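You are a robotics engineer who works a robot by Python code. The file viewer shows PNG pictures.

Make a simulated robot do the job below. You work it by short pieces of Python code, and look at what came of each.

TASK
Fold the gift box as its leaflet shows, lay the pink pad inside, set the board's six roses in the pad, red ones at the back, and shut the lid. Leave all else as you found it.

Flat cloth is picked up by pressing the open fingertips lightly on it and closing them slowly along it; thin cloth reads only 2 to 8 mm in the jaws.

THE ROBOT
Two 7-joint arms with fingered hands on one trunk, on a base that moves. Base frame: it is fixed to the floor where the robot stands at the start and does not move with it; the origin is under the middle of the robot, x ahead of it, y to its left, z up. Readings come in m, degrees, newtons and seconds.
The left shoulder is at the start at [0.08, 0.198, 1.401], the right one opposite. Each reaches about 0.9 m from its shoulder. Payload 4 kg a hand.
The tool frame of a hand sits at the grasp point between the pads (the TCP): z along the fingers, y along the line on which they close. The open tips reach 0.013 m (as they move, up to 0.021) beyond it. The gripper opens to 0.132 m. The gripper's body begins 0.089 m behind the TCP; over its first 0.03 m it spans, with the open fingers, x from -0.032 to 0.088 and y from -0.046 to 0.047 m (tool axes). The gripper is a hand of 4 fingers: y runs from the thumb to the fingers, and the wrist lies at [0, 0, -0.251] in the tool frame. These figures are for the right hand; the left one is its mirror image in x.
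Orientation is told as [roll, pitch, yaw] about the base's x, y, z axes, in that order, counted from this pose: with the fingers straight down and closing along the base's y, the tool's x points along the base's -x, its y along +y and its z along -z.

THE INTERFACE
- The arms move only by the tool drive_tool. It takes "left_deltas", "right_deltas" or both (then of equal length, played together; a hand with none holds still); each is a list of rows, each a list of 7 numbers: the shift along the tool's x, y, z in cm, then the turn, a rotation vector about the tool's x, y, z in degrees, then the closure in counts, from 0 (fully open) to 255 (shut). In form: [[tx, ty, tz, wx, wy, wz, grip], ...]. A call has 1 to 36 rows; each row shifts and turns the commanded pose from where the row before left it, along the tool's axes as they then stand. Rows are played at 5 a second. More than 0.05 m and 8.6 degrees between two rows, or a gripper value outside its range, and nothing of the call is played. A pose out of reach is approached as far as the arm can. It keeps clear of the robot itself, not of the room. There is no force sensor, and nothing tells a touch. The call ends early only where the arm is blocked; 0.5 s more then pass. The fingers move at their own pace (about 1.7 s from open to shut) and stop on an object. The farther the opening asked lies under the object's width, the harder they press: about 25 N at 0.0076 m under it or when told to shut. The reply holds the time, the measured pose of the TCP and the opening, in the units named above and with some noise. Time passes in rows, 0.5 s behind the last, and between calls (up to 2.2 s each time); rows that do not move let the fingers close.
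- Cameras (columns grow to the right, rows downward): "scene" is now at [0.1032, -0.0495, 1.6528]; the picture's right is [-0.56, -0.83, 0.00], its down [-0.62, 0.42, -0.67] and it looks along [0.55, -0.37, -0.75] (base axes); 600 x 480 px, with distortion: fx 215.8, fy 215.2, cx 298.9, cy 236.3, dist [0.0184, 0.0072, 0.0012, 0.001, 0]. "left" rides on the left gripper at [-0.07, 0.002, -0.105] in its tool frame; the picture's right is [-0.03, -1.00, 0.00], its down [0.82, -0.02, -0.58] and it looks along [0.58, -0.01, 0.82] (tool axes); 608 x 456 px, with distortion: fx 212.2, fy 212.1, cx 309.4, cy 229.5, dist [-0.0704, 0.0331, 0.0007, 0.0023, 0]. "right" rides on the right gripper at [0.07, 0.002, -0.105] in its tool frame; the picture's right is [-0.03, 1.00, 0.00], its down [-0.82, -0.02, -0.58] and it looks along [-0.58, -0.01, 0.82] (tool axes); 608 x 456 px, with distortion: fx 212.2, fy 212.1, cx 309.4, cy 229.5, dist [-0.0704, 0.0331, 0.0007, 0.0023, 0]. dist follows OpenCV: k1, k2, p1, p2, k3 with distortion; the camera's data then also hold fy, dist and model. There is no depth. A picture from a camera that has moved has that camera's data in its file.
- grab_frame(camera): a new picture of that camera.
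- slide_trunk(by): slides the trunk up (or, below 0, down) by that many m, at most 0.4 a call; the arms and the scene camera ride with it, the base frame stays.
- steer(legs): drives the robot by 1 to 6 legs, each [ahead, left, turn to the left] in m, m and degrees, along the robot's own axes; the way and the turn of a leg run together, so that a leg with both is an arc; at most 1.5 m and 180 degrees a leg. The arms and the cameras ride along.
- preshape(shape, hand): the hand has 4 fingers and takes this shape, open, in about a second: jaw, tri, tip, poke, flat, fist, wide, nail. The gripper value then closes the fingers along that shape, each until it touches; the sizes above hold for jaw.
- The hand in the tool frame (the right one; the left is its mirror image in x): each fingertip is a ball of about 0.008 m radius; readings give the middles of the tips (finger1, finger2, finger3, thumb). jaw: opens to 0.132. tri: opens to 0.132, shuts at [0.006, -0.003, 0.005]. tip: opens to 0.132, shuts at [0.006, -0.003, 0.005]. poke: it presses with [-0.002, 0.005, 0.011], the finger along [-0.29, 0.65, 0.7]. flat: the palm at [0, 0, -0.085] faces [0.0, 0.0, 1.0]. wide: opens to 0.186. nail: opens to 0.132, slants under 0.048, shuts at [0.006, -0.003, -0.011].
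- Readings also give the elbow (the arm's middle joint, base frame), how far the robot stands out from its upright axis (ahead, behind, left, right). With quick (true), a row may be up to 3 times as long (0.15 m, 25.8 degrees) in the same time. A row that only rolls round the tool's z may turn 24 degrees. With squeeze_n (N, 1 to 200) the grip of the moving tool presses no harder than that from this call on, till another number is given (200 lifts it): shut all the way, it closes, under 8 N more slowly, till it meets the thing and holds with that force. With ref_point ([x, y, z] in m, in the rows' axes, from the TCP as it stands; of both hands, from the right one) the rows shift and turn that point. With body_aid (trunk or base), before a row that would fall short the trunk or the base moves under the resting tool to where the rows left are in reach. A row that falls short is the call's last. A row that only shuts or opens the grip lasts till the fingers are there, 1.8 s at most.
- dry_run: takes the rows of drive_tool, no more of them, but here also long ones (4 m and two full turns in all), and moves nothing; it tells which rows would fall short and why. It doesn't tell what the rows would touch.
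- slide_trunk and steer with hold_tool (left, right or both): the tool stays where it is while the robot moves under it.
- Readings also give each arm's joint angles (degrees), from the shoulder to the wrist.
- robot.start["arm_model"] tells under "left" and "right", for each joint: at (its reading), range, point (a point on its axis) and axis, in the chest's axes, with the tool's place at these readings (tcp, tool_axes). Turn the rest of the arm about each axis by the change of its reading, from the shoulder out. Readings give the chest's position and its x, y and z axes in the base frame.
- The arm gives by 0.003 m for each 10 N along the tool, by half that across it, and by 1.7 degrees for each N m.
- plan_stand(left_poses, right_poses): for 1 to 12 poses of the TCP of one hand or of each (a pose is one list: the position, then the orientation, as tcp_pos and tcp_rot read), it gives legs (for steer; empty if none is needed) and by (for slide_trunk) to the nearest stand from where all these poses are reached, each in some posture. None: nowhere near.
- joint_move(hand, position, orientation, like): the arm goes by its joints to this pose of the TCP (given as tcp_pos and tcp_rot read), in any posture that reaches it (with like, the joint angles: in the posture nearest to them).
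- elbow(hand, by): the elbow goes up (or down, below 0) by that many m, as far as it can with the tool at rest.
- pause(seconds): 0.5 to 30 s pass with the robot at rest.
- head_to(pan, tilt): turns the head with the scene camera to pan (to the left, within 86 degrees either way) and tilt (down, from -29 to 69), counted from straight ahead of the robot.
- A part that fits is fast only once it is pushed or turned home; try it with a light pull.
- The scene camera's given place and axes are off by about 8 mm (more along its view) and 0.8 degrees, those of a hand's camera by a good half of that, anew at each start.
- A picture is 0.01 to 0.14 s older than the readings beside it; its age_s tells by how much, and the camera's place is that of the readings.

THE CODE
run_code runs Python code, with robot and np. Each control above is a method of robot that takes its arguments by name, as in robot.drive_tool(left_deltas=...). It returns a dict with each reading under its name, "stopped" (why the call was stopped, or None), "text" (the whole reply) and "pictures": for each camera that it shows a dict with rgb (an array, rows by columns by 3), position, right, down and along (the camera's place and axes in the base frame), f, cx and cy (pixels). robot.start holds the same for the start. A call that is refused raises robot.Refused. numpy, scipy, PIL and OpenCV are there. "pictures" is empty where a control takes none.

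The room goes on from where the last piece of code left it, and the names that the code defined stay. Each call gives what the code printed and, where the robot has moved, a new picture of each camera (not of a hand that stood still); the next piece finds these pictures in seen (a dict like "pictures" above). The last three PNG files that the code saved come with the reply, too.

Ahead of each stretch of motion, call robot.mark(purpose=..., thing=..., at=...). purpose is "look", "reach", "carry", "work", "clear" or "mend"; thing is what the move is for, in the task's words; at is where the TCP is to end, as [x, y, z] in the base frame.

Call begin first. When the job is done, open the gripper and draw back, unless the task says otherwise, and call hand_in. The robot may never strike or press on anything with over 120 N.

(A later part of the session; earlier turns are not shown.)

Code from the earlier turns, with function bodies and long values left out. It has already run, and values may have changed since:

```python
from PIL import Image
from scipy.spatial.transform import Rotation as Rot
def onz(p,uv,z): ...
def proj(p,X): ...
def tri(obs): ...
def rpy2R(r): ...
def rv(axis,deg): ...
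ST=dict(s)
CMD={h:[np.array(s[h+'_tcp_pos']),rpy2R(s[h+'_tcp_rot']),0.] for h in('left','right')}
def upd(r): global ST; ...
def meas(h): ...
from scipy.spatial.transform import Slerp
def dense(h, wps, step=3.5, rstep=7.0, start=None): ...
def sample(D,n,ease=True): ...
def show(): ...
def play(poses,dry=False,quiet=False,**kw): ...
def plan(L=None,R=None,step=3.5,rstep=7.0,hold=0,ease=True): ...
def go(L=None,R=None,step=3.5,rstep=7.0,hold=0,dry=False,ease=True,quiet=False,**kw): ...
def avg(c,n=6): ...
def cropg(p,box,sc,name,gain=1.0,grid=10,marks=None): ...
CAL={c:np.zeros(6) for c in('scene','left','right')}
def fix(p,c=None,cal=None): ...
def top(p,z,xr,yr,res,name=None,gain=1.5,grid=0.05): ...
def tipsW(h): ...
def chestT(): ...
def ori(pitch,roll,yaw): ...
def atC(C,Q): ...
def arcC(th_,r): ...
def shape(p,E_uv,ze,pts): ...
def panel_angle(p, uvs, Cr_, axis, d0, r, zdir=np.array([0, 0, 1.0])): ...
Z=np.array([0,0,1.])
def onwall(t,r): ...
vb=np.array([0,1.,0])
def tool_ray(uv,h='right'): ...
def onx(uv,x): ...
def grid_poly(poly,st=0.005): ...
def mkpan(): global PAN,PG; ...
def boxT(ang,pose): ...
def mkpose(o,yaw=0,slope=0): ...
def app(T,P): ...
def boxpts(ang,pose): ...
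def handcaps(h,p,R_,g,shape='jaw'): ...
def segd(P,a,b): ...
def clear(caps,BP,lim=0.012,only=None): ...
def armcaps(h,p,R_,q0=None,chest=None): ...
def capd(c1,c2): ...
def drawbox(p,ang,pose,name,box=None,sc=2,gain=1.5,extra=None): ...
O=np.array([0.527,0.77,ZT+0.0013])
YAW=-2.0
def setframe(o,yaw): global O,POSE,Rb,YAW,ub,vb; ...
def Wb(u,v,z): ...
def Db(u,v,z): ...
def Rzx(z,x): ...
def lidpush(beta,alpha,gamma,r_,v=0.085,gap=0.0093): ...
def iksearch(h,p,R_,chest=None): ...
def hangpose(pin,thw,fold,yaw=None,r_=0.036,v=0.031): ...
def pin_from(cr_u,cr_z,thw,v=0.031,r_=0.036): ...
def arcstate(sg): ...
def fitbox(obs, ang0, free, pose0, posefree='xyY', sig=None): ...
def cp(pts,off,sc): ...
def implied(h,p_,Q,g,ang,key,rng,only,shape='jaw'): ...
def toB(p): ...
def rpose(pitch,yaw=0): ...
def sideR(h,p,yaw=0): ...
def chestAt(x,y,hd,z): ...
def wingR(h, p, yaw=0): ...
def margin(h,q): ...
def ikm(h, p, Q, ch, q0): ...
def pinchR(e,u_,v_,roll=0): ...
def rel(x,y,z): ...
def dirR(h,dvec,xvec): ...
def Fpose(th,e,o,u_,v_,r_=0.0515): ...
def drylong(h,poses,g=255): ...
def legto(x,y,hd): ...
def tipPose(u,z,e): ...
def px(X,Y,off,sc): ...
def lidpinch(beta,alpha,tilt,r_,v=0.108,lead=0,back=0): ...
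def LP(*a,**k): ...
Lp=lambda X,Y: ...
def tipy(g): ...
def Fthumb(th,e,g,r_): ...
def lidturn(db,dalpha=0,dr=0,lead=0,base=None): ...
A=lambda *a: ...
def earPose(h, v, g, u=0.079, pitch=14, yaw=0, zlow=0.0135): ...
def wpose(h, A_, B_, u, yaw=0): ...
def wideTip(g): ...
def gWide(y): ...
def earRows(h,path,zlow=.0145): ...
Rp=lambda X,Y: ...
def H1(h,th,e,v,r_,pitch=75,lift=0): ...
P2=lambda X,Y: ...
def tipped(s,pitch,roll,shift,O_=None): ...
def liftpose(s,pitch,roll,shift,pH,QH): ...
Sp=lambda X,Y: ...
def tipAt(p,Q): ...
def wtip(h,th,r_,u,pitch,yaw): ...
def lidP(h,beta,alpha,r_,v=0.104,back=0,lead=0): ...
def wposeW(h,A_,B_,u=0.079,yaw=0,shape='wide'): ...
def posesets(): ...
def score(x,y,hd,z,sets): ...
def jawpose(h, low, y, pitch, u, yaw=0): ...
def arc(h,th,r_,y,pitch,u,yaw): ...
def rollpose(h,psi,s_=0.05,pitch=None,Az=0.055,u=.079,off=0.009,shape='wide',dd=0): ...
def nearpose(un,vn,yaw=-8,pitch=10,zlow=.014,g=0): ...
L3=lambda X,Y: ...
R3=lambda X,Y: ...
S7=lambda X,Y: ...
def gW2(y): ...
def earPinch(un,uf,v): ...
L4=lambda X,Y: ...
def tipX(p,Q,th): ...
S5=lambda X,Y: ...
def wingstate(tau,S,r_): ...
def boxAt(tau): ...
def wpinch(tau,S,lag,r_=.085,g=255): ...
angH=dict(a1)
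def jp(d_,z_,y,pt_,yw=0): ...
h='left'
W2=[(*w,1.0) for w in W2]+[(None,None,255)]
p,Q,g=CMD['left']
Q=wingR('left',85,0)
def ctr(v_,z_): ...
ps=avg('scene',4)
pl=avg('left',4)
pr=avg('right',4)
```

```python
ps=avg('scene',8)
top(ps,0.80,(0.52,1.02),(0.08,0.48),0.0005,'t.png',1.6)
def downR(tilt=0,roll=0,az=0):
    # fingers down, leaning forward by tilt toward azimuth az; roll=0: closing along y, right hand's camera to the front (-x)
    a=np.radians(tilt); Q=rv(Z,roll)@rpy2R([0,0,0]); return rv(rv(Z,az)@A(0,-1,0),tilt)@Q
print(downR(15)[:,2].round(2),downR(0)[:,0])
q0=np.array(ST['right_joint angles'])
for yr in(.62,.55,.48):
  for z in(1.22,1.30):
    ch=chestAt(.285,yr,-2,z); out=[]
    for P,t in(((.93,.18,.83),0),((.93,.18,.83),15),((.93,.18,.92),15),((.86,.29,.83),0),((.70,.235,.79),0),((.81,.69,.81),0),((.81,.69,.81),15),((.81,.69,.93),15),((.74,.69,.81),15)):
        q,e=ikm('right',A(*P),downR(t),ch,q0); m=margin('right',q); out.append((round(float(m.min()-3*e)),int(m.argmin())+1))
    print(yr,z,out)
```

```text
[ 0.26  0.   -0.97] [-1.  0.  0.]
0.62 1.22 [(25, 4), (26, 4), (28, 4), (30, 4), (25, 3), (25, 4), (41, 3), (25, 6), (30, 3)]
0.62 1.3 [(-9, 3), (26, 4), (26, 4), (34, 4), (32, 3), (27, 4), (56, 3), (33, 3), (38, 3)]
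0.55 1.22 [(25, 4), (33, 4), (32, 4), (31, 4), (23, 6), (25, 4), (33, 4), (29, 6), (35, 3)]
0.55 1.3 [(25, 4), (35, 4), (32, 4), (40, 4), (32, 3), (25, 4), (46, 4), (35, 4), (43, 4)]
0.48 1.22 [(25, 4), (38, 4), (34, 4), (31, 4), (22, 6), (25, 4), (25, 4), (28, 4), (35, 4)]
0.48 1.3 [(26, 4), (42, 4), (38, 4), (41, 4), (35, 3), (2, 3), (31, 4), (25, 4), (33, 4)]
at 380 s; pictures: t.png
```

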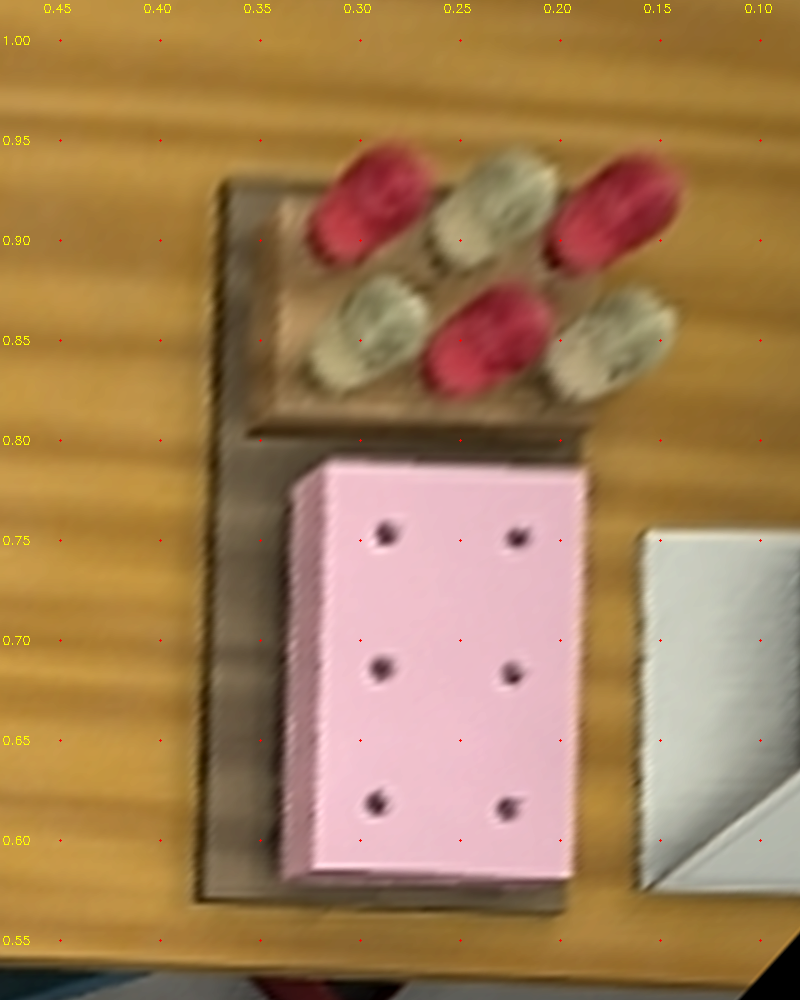

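```python
pL,QL,_=CMD['left']; pR,QR,_=CMD['right']
robot.mark(purpose='carry',thing='gift box',at=[0.75,0.495,0.793])
r=go(L=[(pL+.02*Z-.001*vb*0,QL,255)],R=[(pR+.02*Z,QR,255)],step=1.5,quiet=True)
b0=np.array(ST['robot x, y, heading']); mL0=meas('left'); mR0=meas('right')
r=upd(robot.steer(legs=[legto(.272,.602,.4)])); print(r['stopped'])
b1=np.array(ST['robot x, y, heading']); Rm=rv(Z,b1[2]-b0[2])
for k in('left','right'): CMD[k]=[Rm@(CMD[k][0]-A(b0[0],b0[1],0))+A(b1[0],b1[1],0),Rm@CMD[k][1],255]
show()
pL,QL,_=CMD['left']; pR,QR,_=CMD['right']; dv=A(-.018,0,-.0195)
r=go(L=[(pL+dv+.004*Z,QL,255),(pL+dv,QL,255,.6)],R=[(pR+dv+.004*Z,QR,255),(pR+dv,QR,255,.6)],step=1.5)
print(tipsW('left').round(4),tipsW('right').round(4))
```

```text
None
left [0.7808 0.7412 0.8031] [  4.1  -0.2 178.3] open 0.0184 err mm [ 2.4  0.8 -3. ] deg 1.0 q [-5.1, -5.6, 56.2, 61.2, 62.6, -145.5, -26.8]
right [0.7715 0.5032 0.8118] [ 4.5  0.1 -2.1] open 0.0123 err mm [ 4.  -0.5 -0.7] deg 0.6 q [-10.8, -12.0, 70.3, 50.2, 56.6, -137.2, -23.8]
t 382.6 base [0.2675, 0.5979, 0.3] chest [0.2716, 0.6008, 1.2219]
left [0.7635 0.7402 0.7853] [  4.2  -0.1 178.4] open 0.0184 err mm [ 3.1 -0.2 -1.3] deg 0.9 q [-5.2, -9.3, 54.7, 65.2, 60.4, -142.7, -29.0]
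right [0.7536 0.5018 0.7938] [ 4.5  0.1 -2.1] open 0.0123 err mm [ 4.1 -1.9  0.8] deg 0.6 q [-11.4, -16.4, 69.6, 54.0, 54.6, -134.6, -25.2]
t 383.8 base [0.2676, 0.5977, 0.3] chest [0.271, 0.5982, 1.2209]
[[0.745  0.7324 0.7848]
 [0.7811 0.7324 0.7838]
 [0.7811 0.7507 0.7827]
 [0.746  0.7516 0.7815]] [[0.7365 0.5172 0.7921]
 [0.7722 0.5151 0.7931]
 [0.7716 0.4966 0.7906]
 [0.7349 0.4978 0.7914]]
at 384 s; pictures: scene, right, left
```

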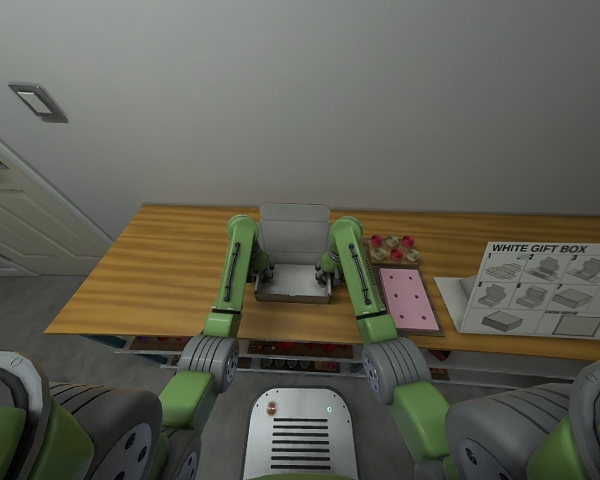

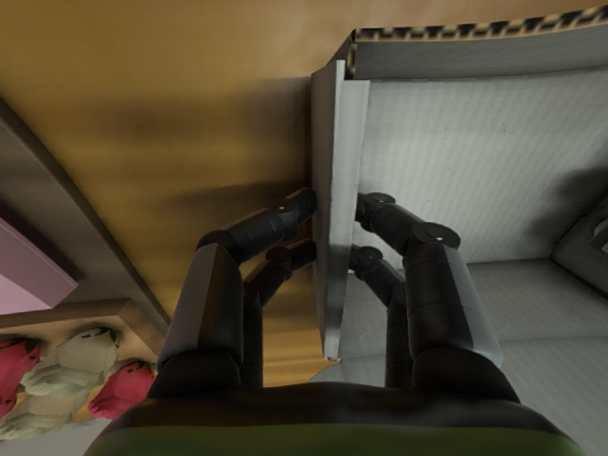

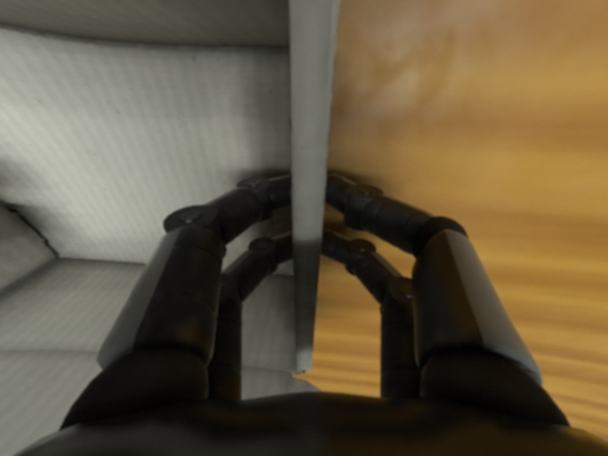

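```python
ps=avg('scene',12)
cropg(ps,(350,220,460,345),9,'s.png',1.5,grid=10)
top(ps,0.80,(0.54,1.0),(0.12,0.42),0.0004,'t.png',1.6)
cropg(ps,(470,225,600,345),9,'lf.png',1.5,grid=1000)
```

```text
at 384 s; pictures: s.png, t.png, lf.png
```

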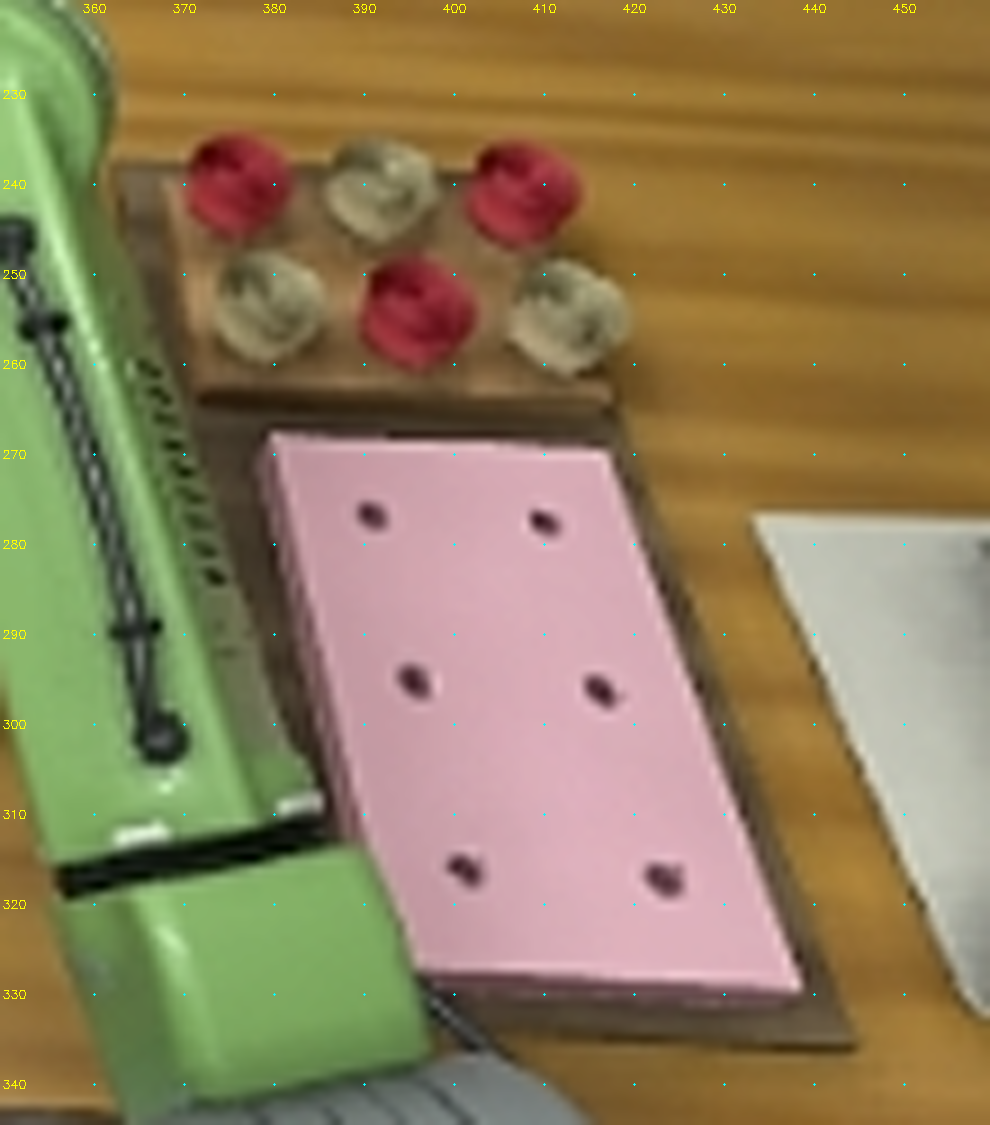

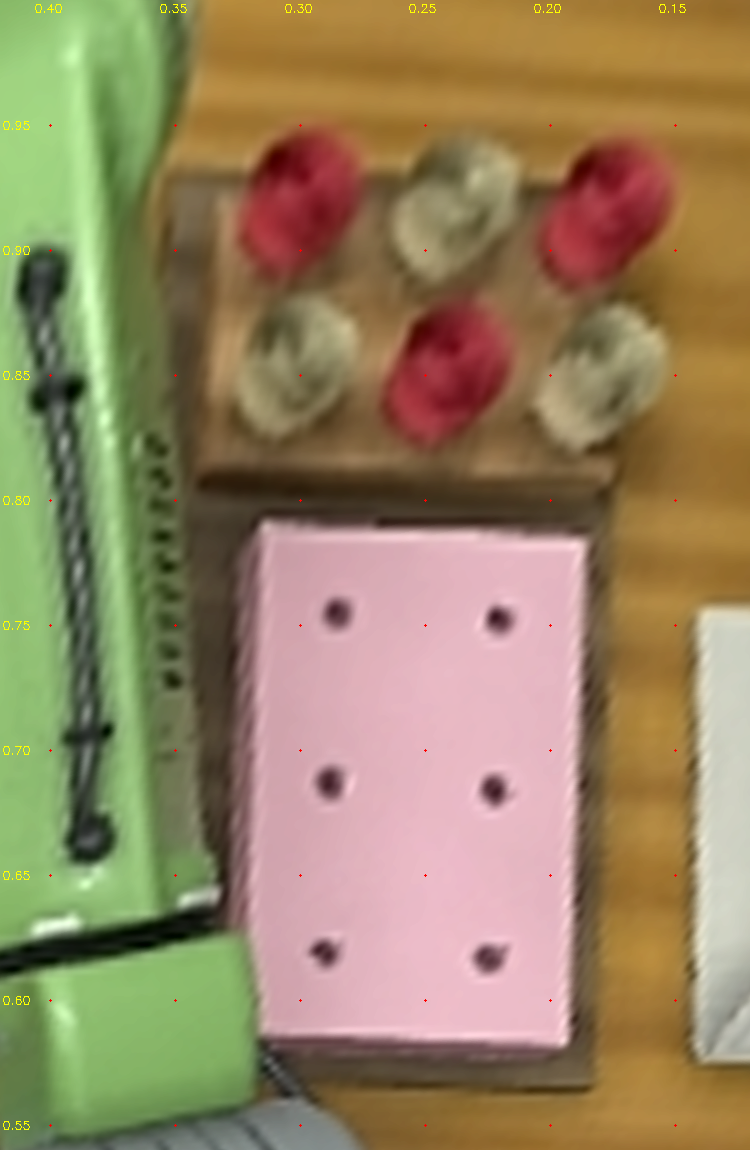

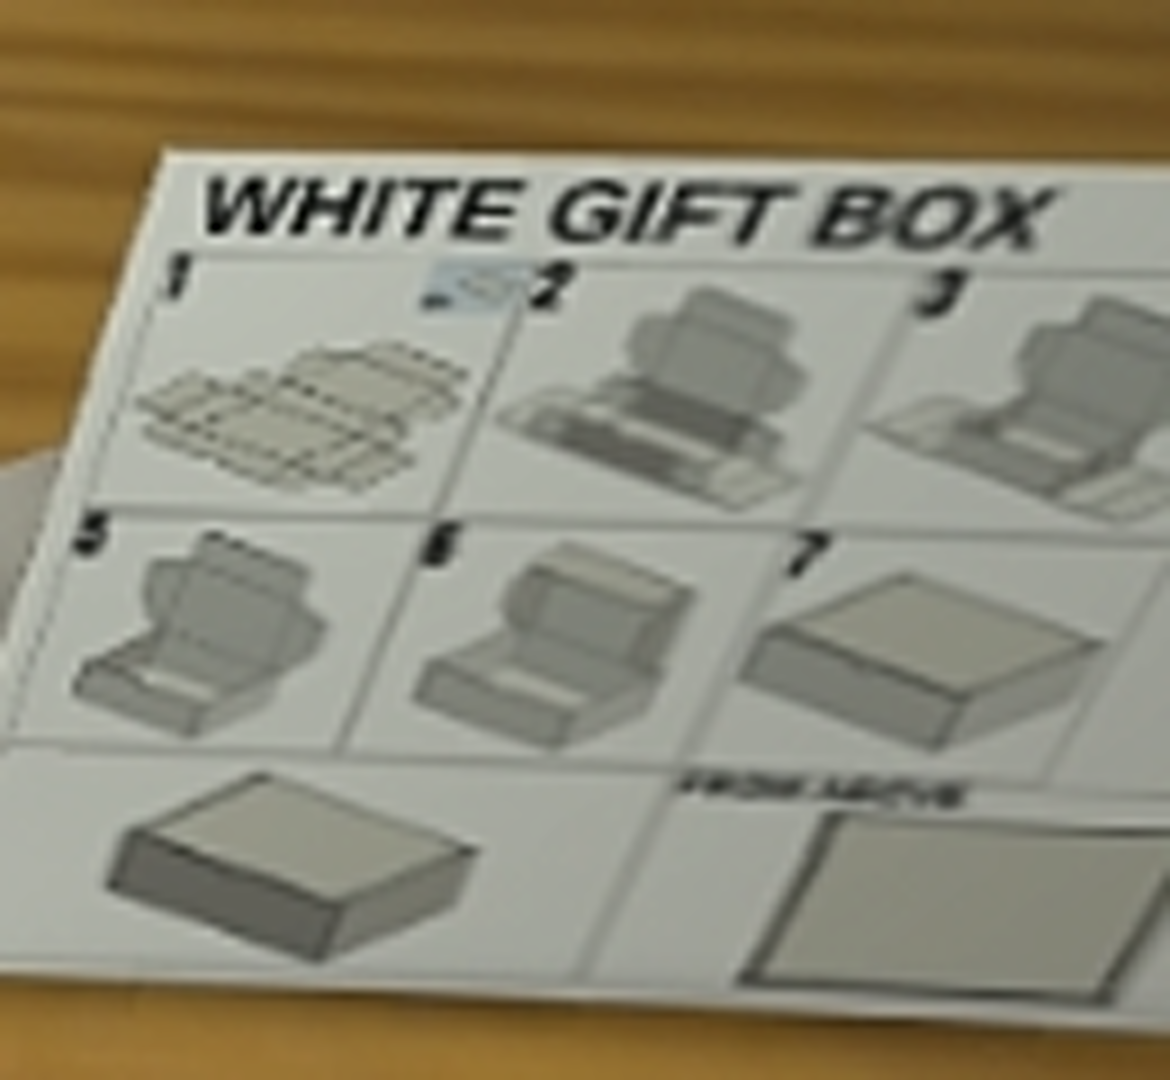

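```python
setframe((0.680,0.627,0.7611),-2.1)
pL,QL,_=CMD['left']; pR,QR,_=CMD['right']
Qp=downR(0,-2)
WR=[(pR,QR,210),(pR+.075*Z,QR,185,3.0),(A(.715,.38,.885),Qp,100),(A(.687,.256,.875),Qp,gW2(.08))]
Qs=sideR('left',30); Qm=Slerp([0,1],Rot.from_matrix([QL,Qs]))(0.25).as_matrix()
WL=[(pL,QL,210),(pL+.085*Z,QL,185,3.0),(Wb(.08,.17,.14),Qm,150),(Wb(.10,.225,.16),Qs,100)]
# the two hands open and rise together, then each goes its own way
p1=plan(L=WL[:2],R=WR[:2],ease=False)
DL=dense('left',WL[2:],3.5,8,start=p1['left'][-1]); DR=dense('right',WR[2:],3.5,8,start=p1['right'][-1]); n=int(np.ceil(max(DL[0][-1],DR[0][-1])))+1
pl_={'left':p1['left']+sample(DL,n),'right':p1['right']+sample(DR,n)}
a=dict(angH); a.update(Sl=90,Rl=90,Il=90,Sr=90,Rr=90,Ir=90,B=86,L=0,F=84); angH=dict(a); BP=boxpts(a,POSE)
for k in('left','right'):
    print(k,[clear(handcaps(k,*w,'wide'),BP,lim=.008,only=['L','T','Dl','Dr','F']) for w in pl_[k]])
play(pl_,dry=True)
```

```text
left [{}, {}, {}, {}, {}, {}, {}, {}, {}, {}, {}, {}, {}, {}, {}, {}, {}, {}, {}]
right [{}, {}, {}, {}, {}, {}, {}, {}, {}, {}, {}, {}, {}, {}, {}, {}, {}, {}, {}]
left hand would fall short: row 13, 15 (row 13: joint 4, 6 at its end (1 is at the shoulder); short by 0.004 m and 3.0 degrees; another posture of the arm reaches the last pose; with body_aid the robot looks for a place from which the rows are in reach)
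left fingertips at the last pose, as now bent (base frame): [[0.798, 0.836, 0.936], [0.799, 0.854, 0.905], [0.78, 0.854, 0.905], [0.779, 0.836, 0.936]]
right fingertips at the last pose, as now bent (base frame): [[0.672, 0.269, 0.872], [0.708, 0.267, 0.873], [0.707, 0.248, 0.873], [0.67, 0.25, 0.873]]
at 384 s; pictures: scene
```

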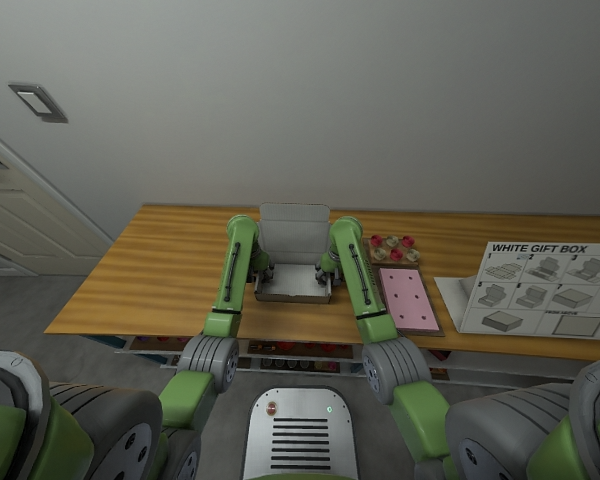

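```python
DL=dense('left',[(Wb(.06,.205,.125),QL,170)],3.5,8,start=p1['left'][-1]); n=int(np.ceil(DR[0][-1]))+1; sl=sample(DL,6)
pl_={'left':p1['left']+sl+[sl[-1]]*(n-6),'right':p1['right']+sample(DR,n)}
robot.mark(purpose='reach',thing='pink pad',at=[.687,.256,.875])
r=play(pl_)
ps=avg('scene',6); pl=avg('left',4); pr=avg('right',6)
cropg(ps,(235,195,365,315),8,'s.png',1.5,grid=1000)
Image.fromarray(np.clip(pl['rgb']*1.2,0,255).astype('u1')).resize((1216,912),Image.BICUBIC).save('l.png')
Image.fromarray(np.clip(pr['rgb']*1.3,0,255).astype('u1')).resize((1216,912),Image.BICUBIC).save('r.png')
```

```text
left [0.7499 0.8277 0.8852] [  4.2  -0.2 178.3] open 0.0615 err mm [ 2.4 -2.  -0.9] deg 0.9 q [7.2, -19.5, 87.6, 47.6, 73.1, -157.7, -28.5]
right [0.6888 0.2541 0.8759] [-0.6 -0.1 -2.5] open 0.1527 err mm [ 1.8 -1.9  0.9] deg 0.8 q [23.1, -28.4, 85.5, 60.8, 72.0, -162.0, -38.3]
t 387.9 base [0.2676, 0.5977, 0.3] chest [0.2695, 0.5989, 1.2261]
at 388 s; pictures: scene, right, left, s.png, l.png, r.png
```

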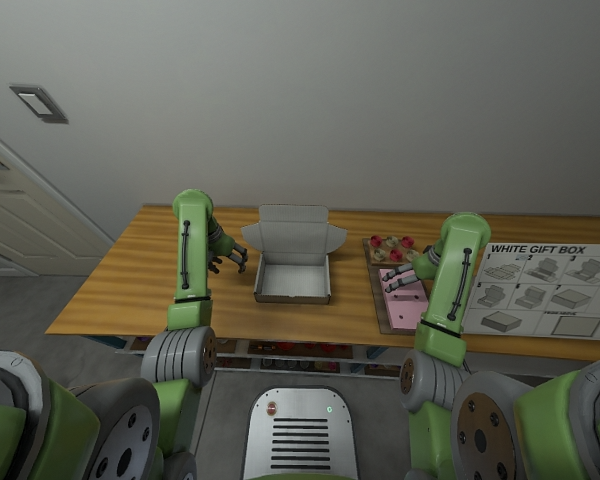

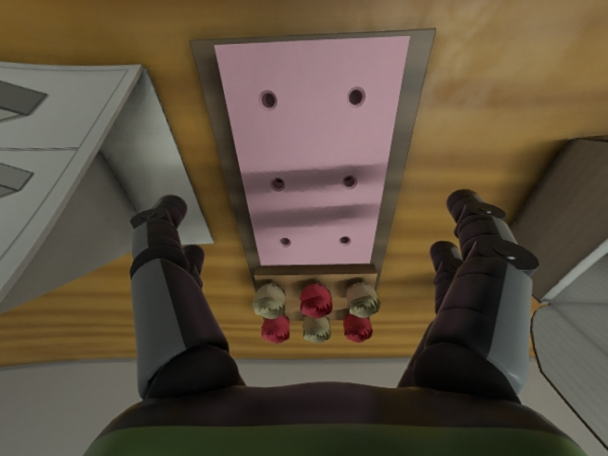

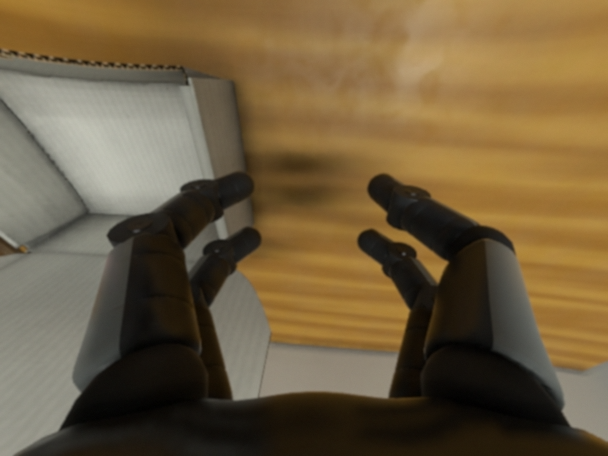

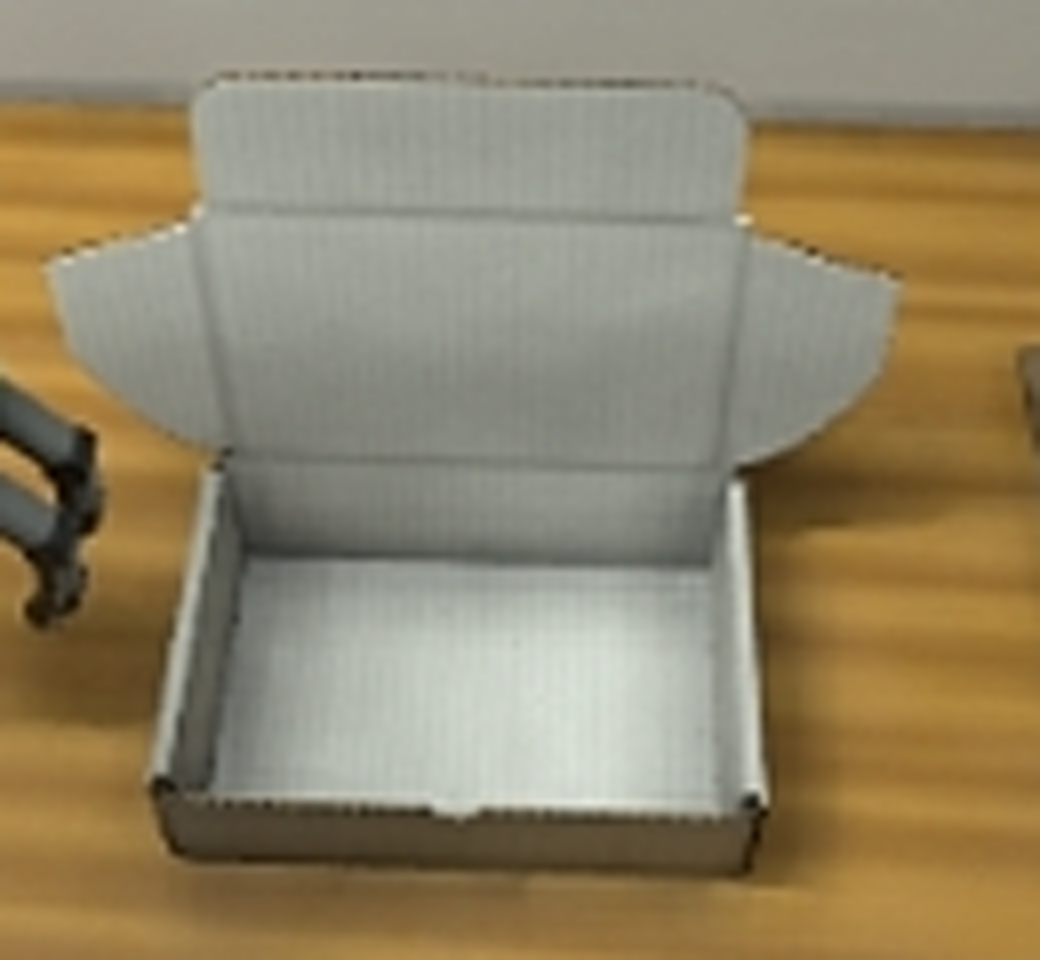

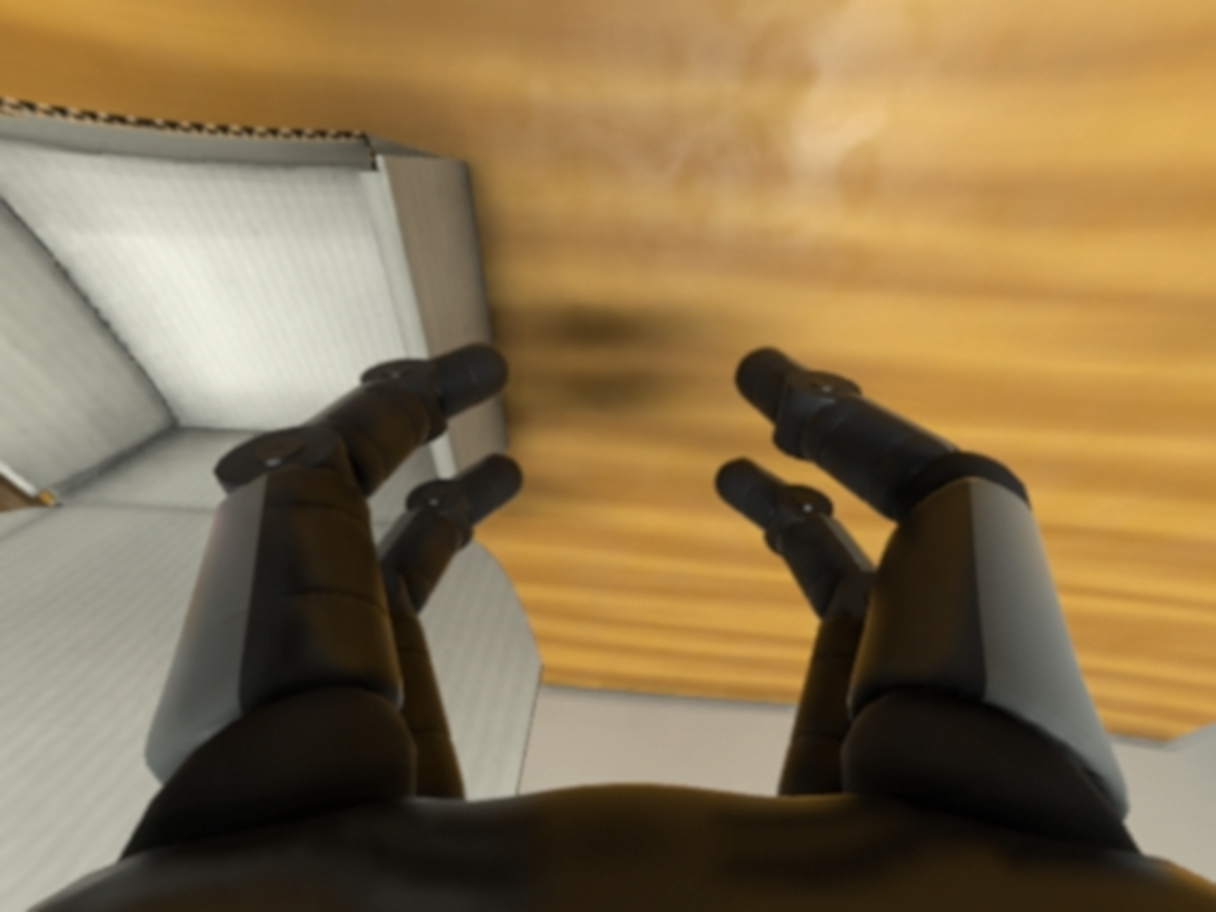

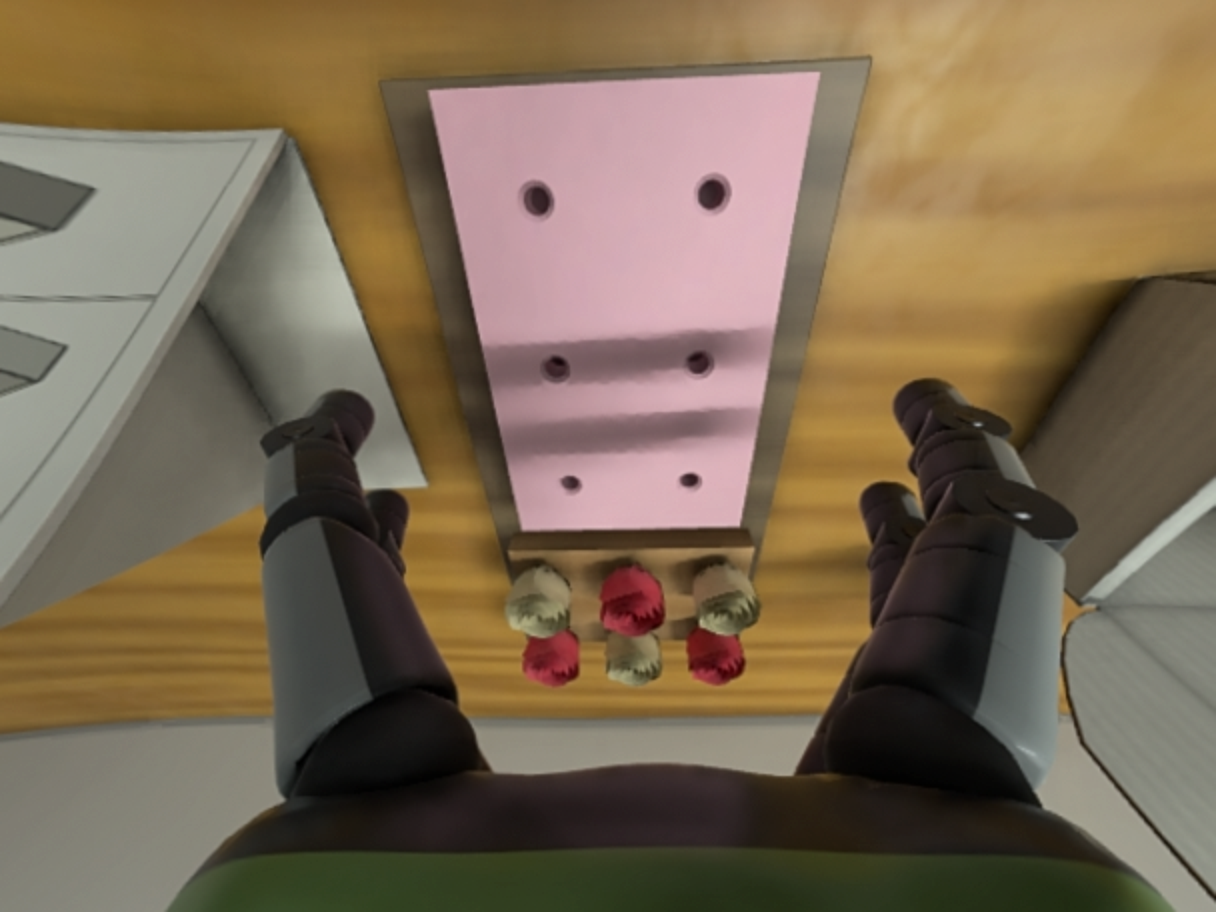

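```python
print(CAL)
prP=pr; psP=ps
hp=[(538,199),(713,193),(556,368),(699,363),(571,484),(690,481)]; cp_=[(428,91),(820,72),(741,527),(522,531)]
for z in(.795,.80,.805):
    H=np.array([onz(fix(pr),P2(*x),z) for x in hp]); Cc=np.array([onz(fix(pr),P2(*x),z) for x in cp_]); print(z,H[:,:2].round(4).tolist(),Cc[:,:2].round(4).tolist())
cropg(ps,(355,225,445,345),10,'s.png',1.5,grid=10)
cropg(pr,(240,255,390,350),8,'r.png',1.8,grid=10)
```

```text
{'scene': array([-0.0067, -0.0082, -0.0019, -0.0012,  0.0013, -0.0051]), 'left': array([-0.0002, -0.0011,  0.0033, -0.001 ,  0.0024,  0.0053]), 'right': array([ 0.0034,  0.0053, -0.0036, -0.0028, -0.0026, -0.0046])}
0.795 [[[0.6217, 0.2251, 0.795]], [[0.6241, 0.2917, 0.795]], [[0.691, 0.2222, 0.795]], [[0.6927, 0.289, 0.795]], [[0.7603, 0.2203, 0.795]], [[0.7621, 0.2868, 0.795]]] [[[0.587, 0.1926, 0.795]], [[0.5913, 0.3253, 0.795]], [[0.7995, 0.3189, 0.795]], [[0.7951, 0.1852, 0.795]]]
0.8 [[[0.6215, 0.226, 0.8]], [[0.6238, 0.2908, 0.8]], [[0.689, 0.2231, 0.8]], [[0.6906, 0.2881, 0.8]], [[0.7564, 0.2213, 0.8]], [[0.7582, 0.286, 0.8]]] [[[0.5877, 0.1944, 0.8]], [[0.5919, 0.3235, 0.8]], [[0.7946, 0.3173, 0.8]], [[0.7902, 0.1872, 0.8]]]
0.805 [[[0.6213, 0.2269, 0.805]], [[0.6236, 0.2899, 0.805]], [[0.6869, 0.2241, 0.805]], [[0.6885, 0.2873, 0.805]], [[0.7525, 0.2223, 0.805]], [[0.7542, 0.2853, 0.805]]] [[[0.5885, 0.1962, 0.805]], [[0.5925, 0.3217, 0.805]], [[0.7896, 0.3157, 0.805]], [[0.7854, 0.1891, 0.805]]]
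at 388 s; pictures: s.png, r.png
```

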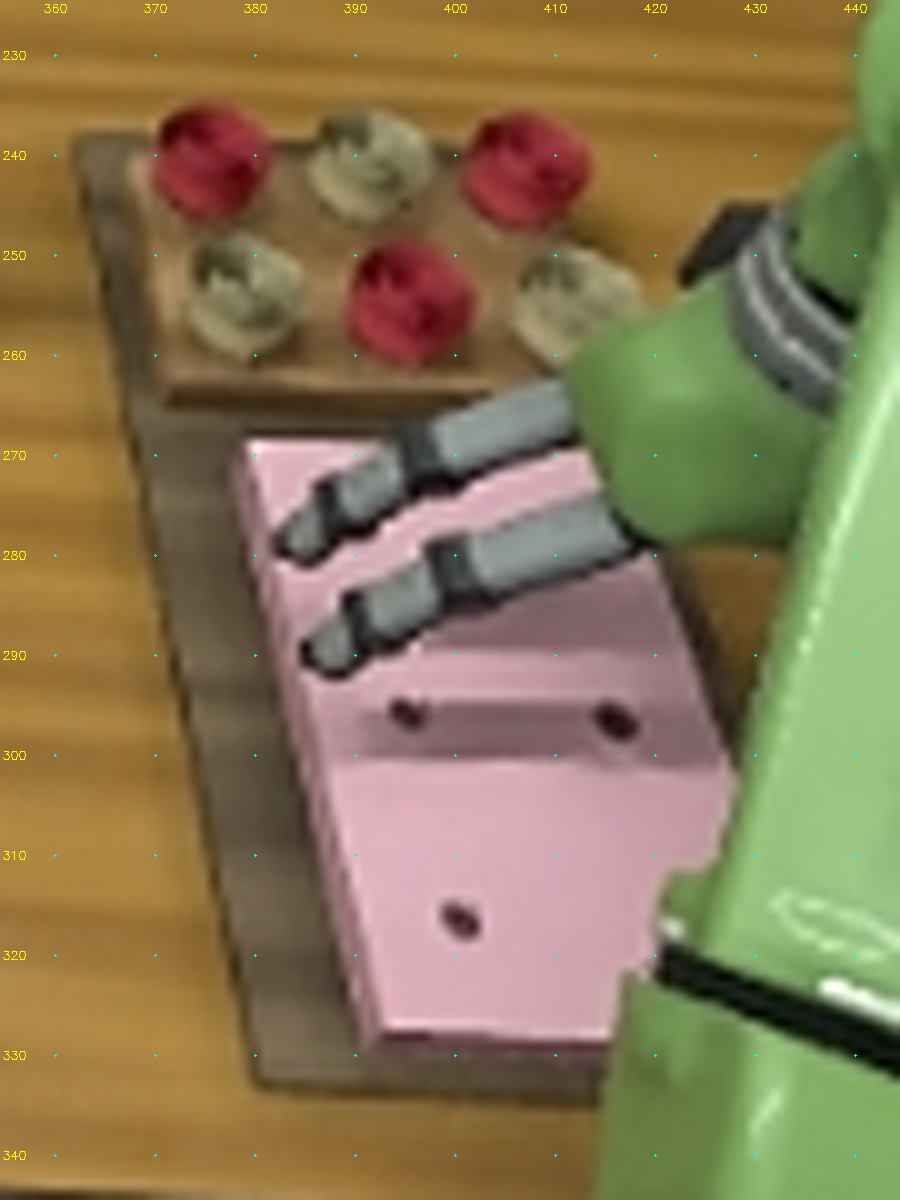

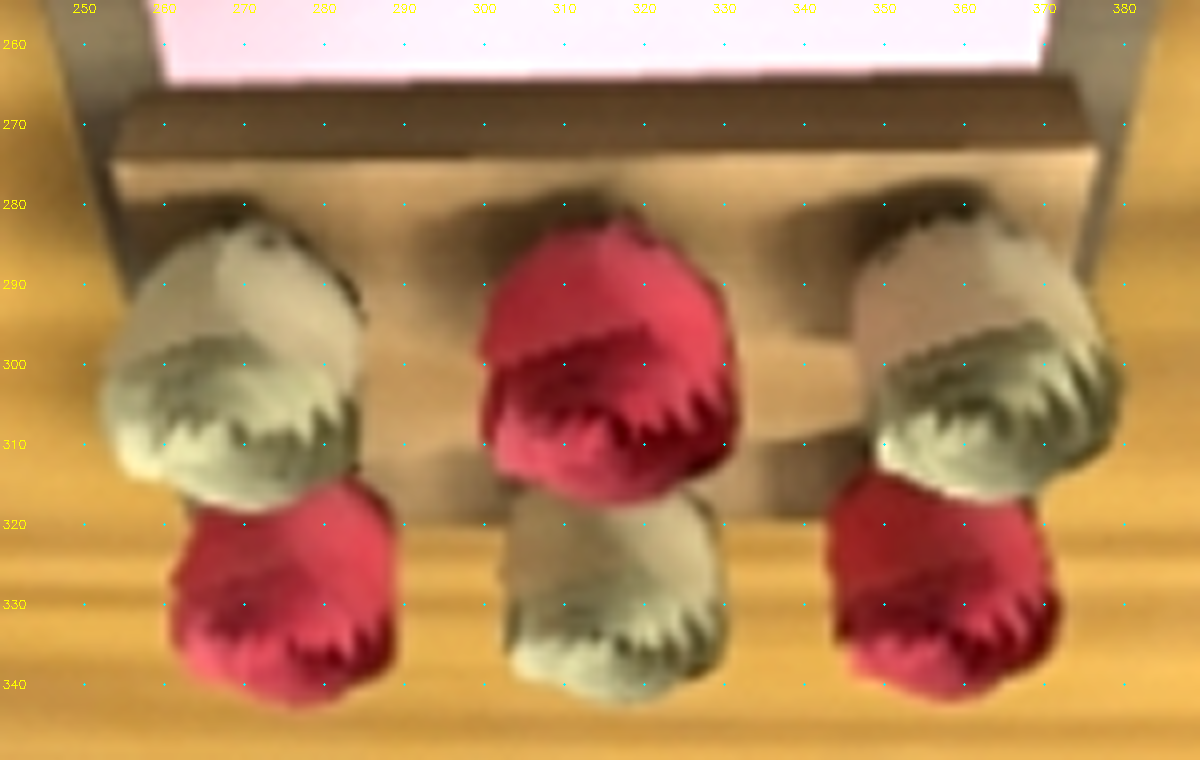

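```python
S10=lambda X,Y:px(X,Y,(355,225),10); R8=lambda X,Y:px(X,Y,(240,255),8)
fs,fr=fix(ps),fix(pr)
for nm,a_,b_ in(('hole FL',S10(460,920),P2(713,193)),('hole ML',S10(406,714),P2(699,363)),('hole MR',S10(615,722),P2(556,368)),('corner FL',S10(378,1030),P2(820,72)),('corner BL',S10(247,438),P2(741,527)),('tray FL',S10(258,1085),P2(871,57)),('board FL top',S10(165,370),R8(1100,148))):
    X,e=tri([(fs,a_),(fr,b_)]); print(nm,X.round(4),e)
# pad bottom under its front-left corner
c=A(.5919,.3235,0)
for z in(.762,.766,.77,.774,.8): print(z,((proj(fs,c+z*Z)[0]-[355,225]+.5)*10).round(0))
roses={'FL':(S10(247,295),R8(985,358)),'FM':(S10(410,302),R8(610,362)),'FR':(S10(577,308),R8(232,368)),'BL':(S10(211,162),R8(940,580)),'BM':(S10(371,167),R8(617,590)),'BR':(S10(529,170),R8(285,592))}
RP={}
for k,(a_,b_) in roses.items():
    X,e=tri([(fs,a_),(fr,b_)]); RP[k]=X; print(k,X.round(4),e, 'diam',round(255/8/212*float((X-fr['position'])@fr['along']),4))
S8=lambda X,Y:px(X,Y,(235,195),8)
obs=[(ps,'F',(0,0.119),S8(170,855)),(ps,'F',(0,-0.119),S8(752,873)),(ps,'F',(-0.072,0.119),S8(152,797)),(ps,'F',(-0.072,-0.119),S8(766,817)),(ps,'base',(0.158,0.111),S8(246,553)),(ps,'base',(0.158,-0.111),S8(712,567)),(ps,'L',(0.3835,0.111),S8(196,210)),(ps,'L',(0.3835,-0.111),S8(748,221)),(ps,'Dl',(0.3555,0.174),S8(46,266)),(ps,'Dr',(0.3555,-0.174),S8(902,287)),
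(pl,'Sl',(0,0.122,0),P2(468,162)),(pl,'Sl',(0.158,0.122,0),P2(508,445)),(pl,'base',(0.158,-0.111),P2(176,425)),(pl,'F',(-0.072,0.117,0),P2(368,135)),(pl,'Dl',(0.2975,0.174),P2(542,672)),
(pr,'Sr',(0,-0.195,0),P2(1300,300)) ][:-1]+[(pr,'Sr',(0,-0.122,0),P2(1138,280)),(pr,'B',(0.2305,-0.111),P2(1092,605))]
psf,a1,T1=fitbox(obs,angH,['F','B','L'],(*O,YAW,0,0))
```

```text
hole FL [0.6223 0.2904 0.7976] [array([-0.4, -0.6]), array([-1. , -2.5])]
hole ML [0.6887 0.288  0.7997] [array([-0.1, -0.6]), array([-0.1, -2.1])]
hole MR [0.6848 0.224  0.8048] [array([-0.2, -0.7]), array([-0.4, -2.4])]
corner FL [0.5897 0.324  0.7958] [array([-0.5, -0.6]), array([-0.9, -3.3])]
corner BL [0.7904 0.3164 0.8031] [array([ 0.1, -0.2]), array([ 0.2, -0.7])]
tray FL [0.5827 0.3531 0.765 ] [array([-0.5, -0.7]), array([-0.8, -3.8])]
board FL top [0.8295 0.3335 0.7847] [array([-0.1,  0.1]), array([-0.1,  0.3])]
0.762 [ 338. 1051.]
0.766 [ 342. 1047.]
0.77 [ 346. 1043.]
0.774 [ 350. 1039.]
0.8 [ 378. 1012.]
FL [0.8418 0.309  0.8165] [array([-0.1,  0.2]), array([-0.3,  0.5])] diam 0.0396
FM [0.8392 0.2503 0.8164] [array([-0.1,  0.1]), array([-0.3,  0.5])] diam 0.0397
FR [0.8369 0.1907 0.8167] [array([-0.1,  0.1]), array([-0.3,  0.3])] diam 0.0399
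BL [0.9065 0.3071 0.8154] [array([ 0., -0.]), array([ 0.1, -0.1])] diam 0.0453
BM [0.9009 0.2487 0.819 ] [array([-0.1,  0.1]), array([-0.2,  0.3])] diam 0.0447
BR [0.9002 0.1888 0.8183] [array([-0.2,  0.1]), array([-0.3,  0.3])] diam 0.0451
pose [ 0.6759  0.6262  0.7611 -2.1472  0.      0.    ] {'F': 85.7, 'B': 85.1, 'L': 0.4} res [1.4 0.6 0.6 0.3 0.9 0.5 0.6 0.9 1.3 1.  1.8 0.9 7.  0.4 3.9 5.1 4.7]
at 388 s; pictures: none, as the robot has not moved
```

```python
setframe((psf[0],psf[1],0.7611),psf[3]); angH=dict(a1)
CMD['right'][0]=CMD['right'][0]+A(.0018,-.0019,.0005); CMD['right'][1]=rpy2R([-.4,0,-2.4])
Qp=downR(0,-1.9)
robot.mark(purpose='reach',thing='pink pad',at=[.690,.2555,.797])
r=go(R=[(A(.690,.2555,.822),Qp,gW2(.079))])
pr=avg('right',8); print(ST['right_fingertips'])
Image.fromarray(np.clip(pr['rgb']*1.3,0,255).astype('u1')).resize((1216,912),Image.BICUBIC).save('r.png')
cropg(pr,(220,270,410,385),6,'r2.png',1.8,grid=1000)
```

```text
left [0.75   0.8275 0.8854] [  4.1  -0.2 178.2] open 0.0615 err mm [ 2.5 -2.2 -0.7] deg 1.0 q [7.2, -19.4, 87.6, 47.8, 73.7, -158.4, -27.8]
right [0.69   0.2556 0.8214] [ 0.3  0.2 -1.7] open 0.1479 err mm [ 0.   0.1 -0.6] deg 0.4 q [23.2, -27.2, 75.9, 63.5, 59.7, -147.3, -51.8]
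t 388.8 base [0.2676, 0.5977, 0.3] chest [0.2701, 0.5974, 1.2246]
[[0.0181, 0.0829, -0.0005], [-0.0173, 0.083, 0.0003], [-0.0178, -0.083, 0.0], [0.018, -0.0827, 0.0005]]
at 389 s; pictures: scene, right, r.png, r2.png
```

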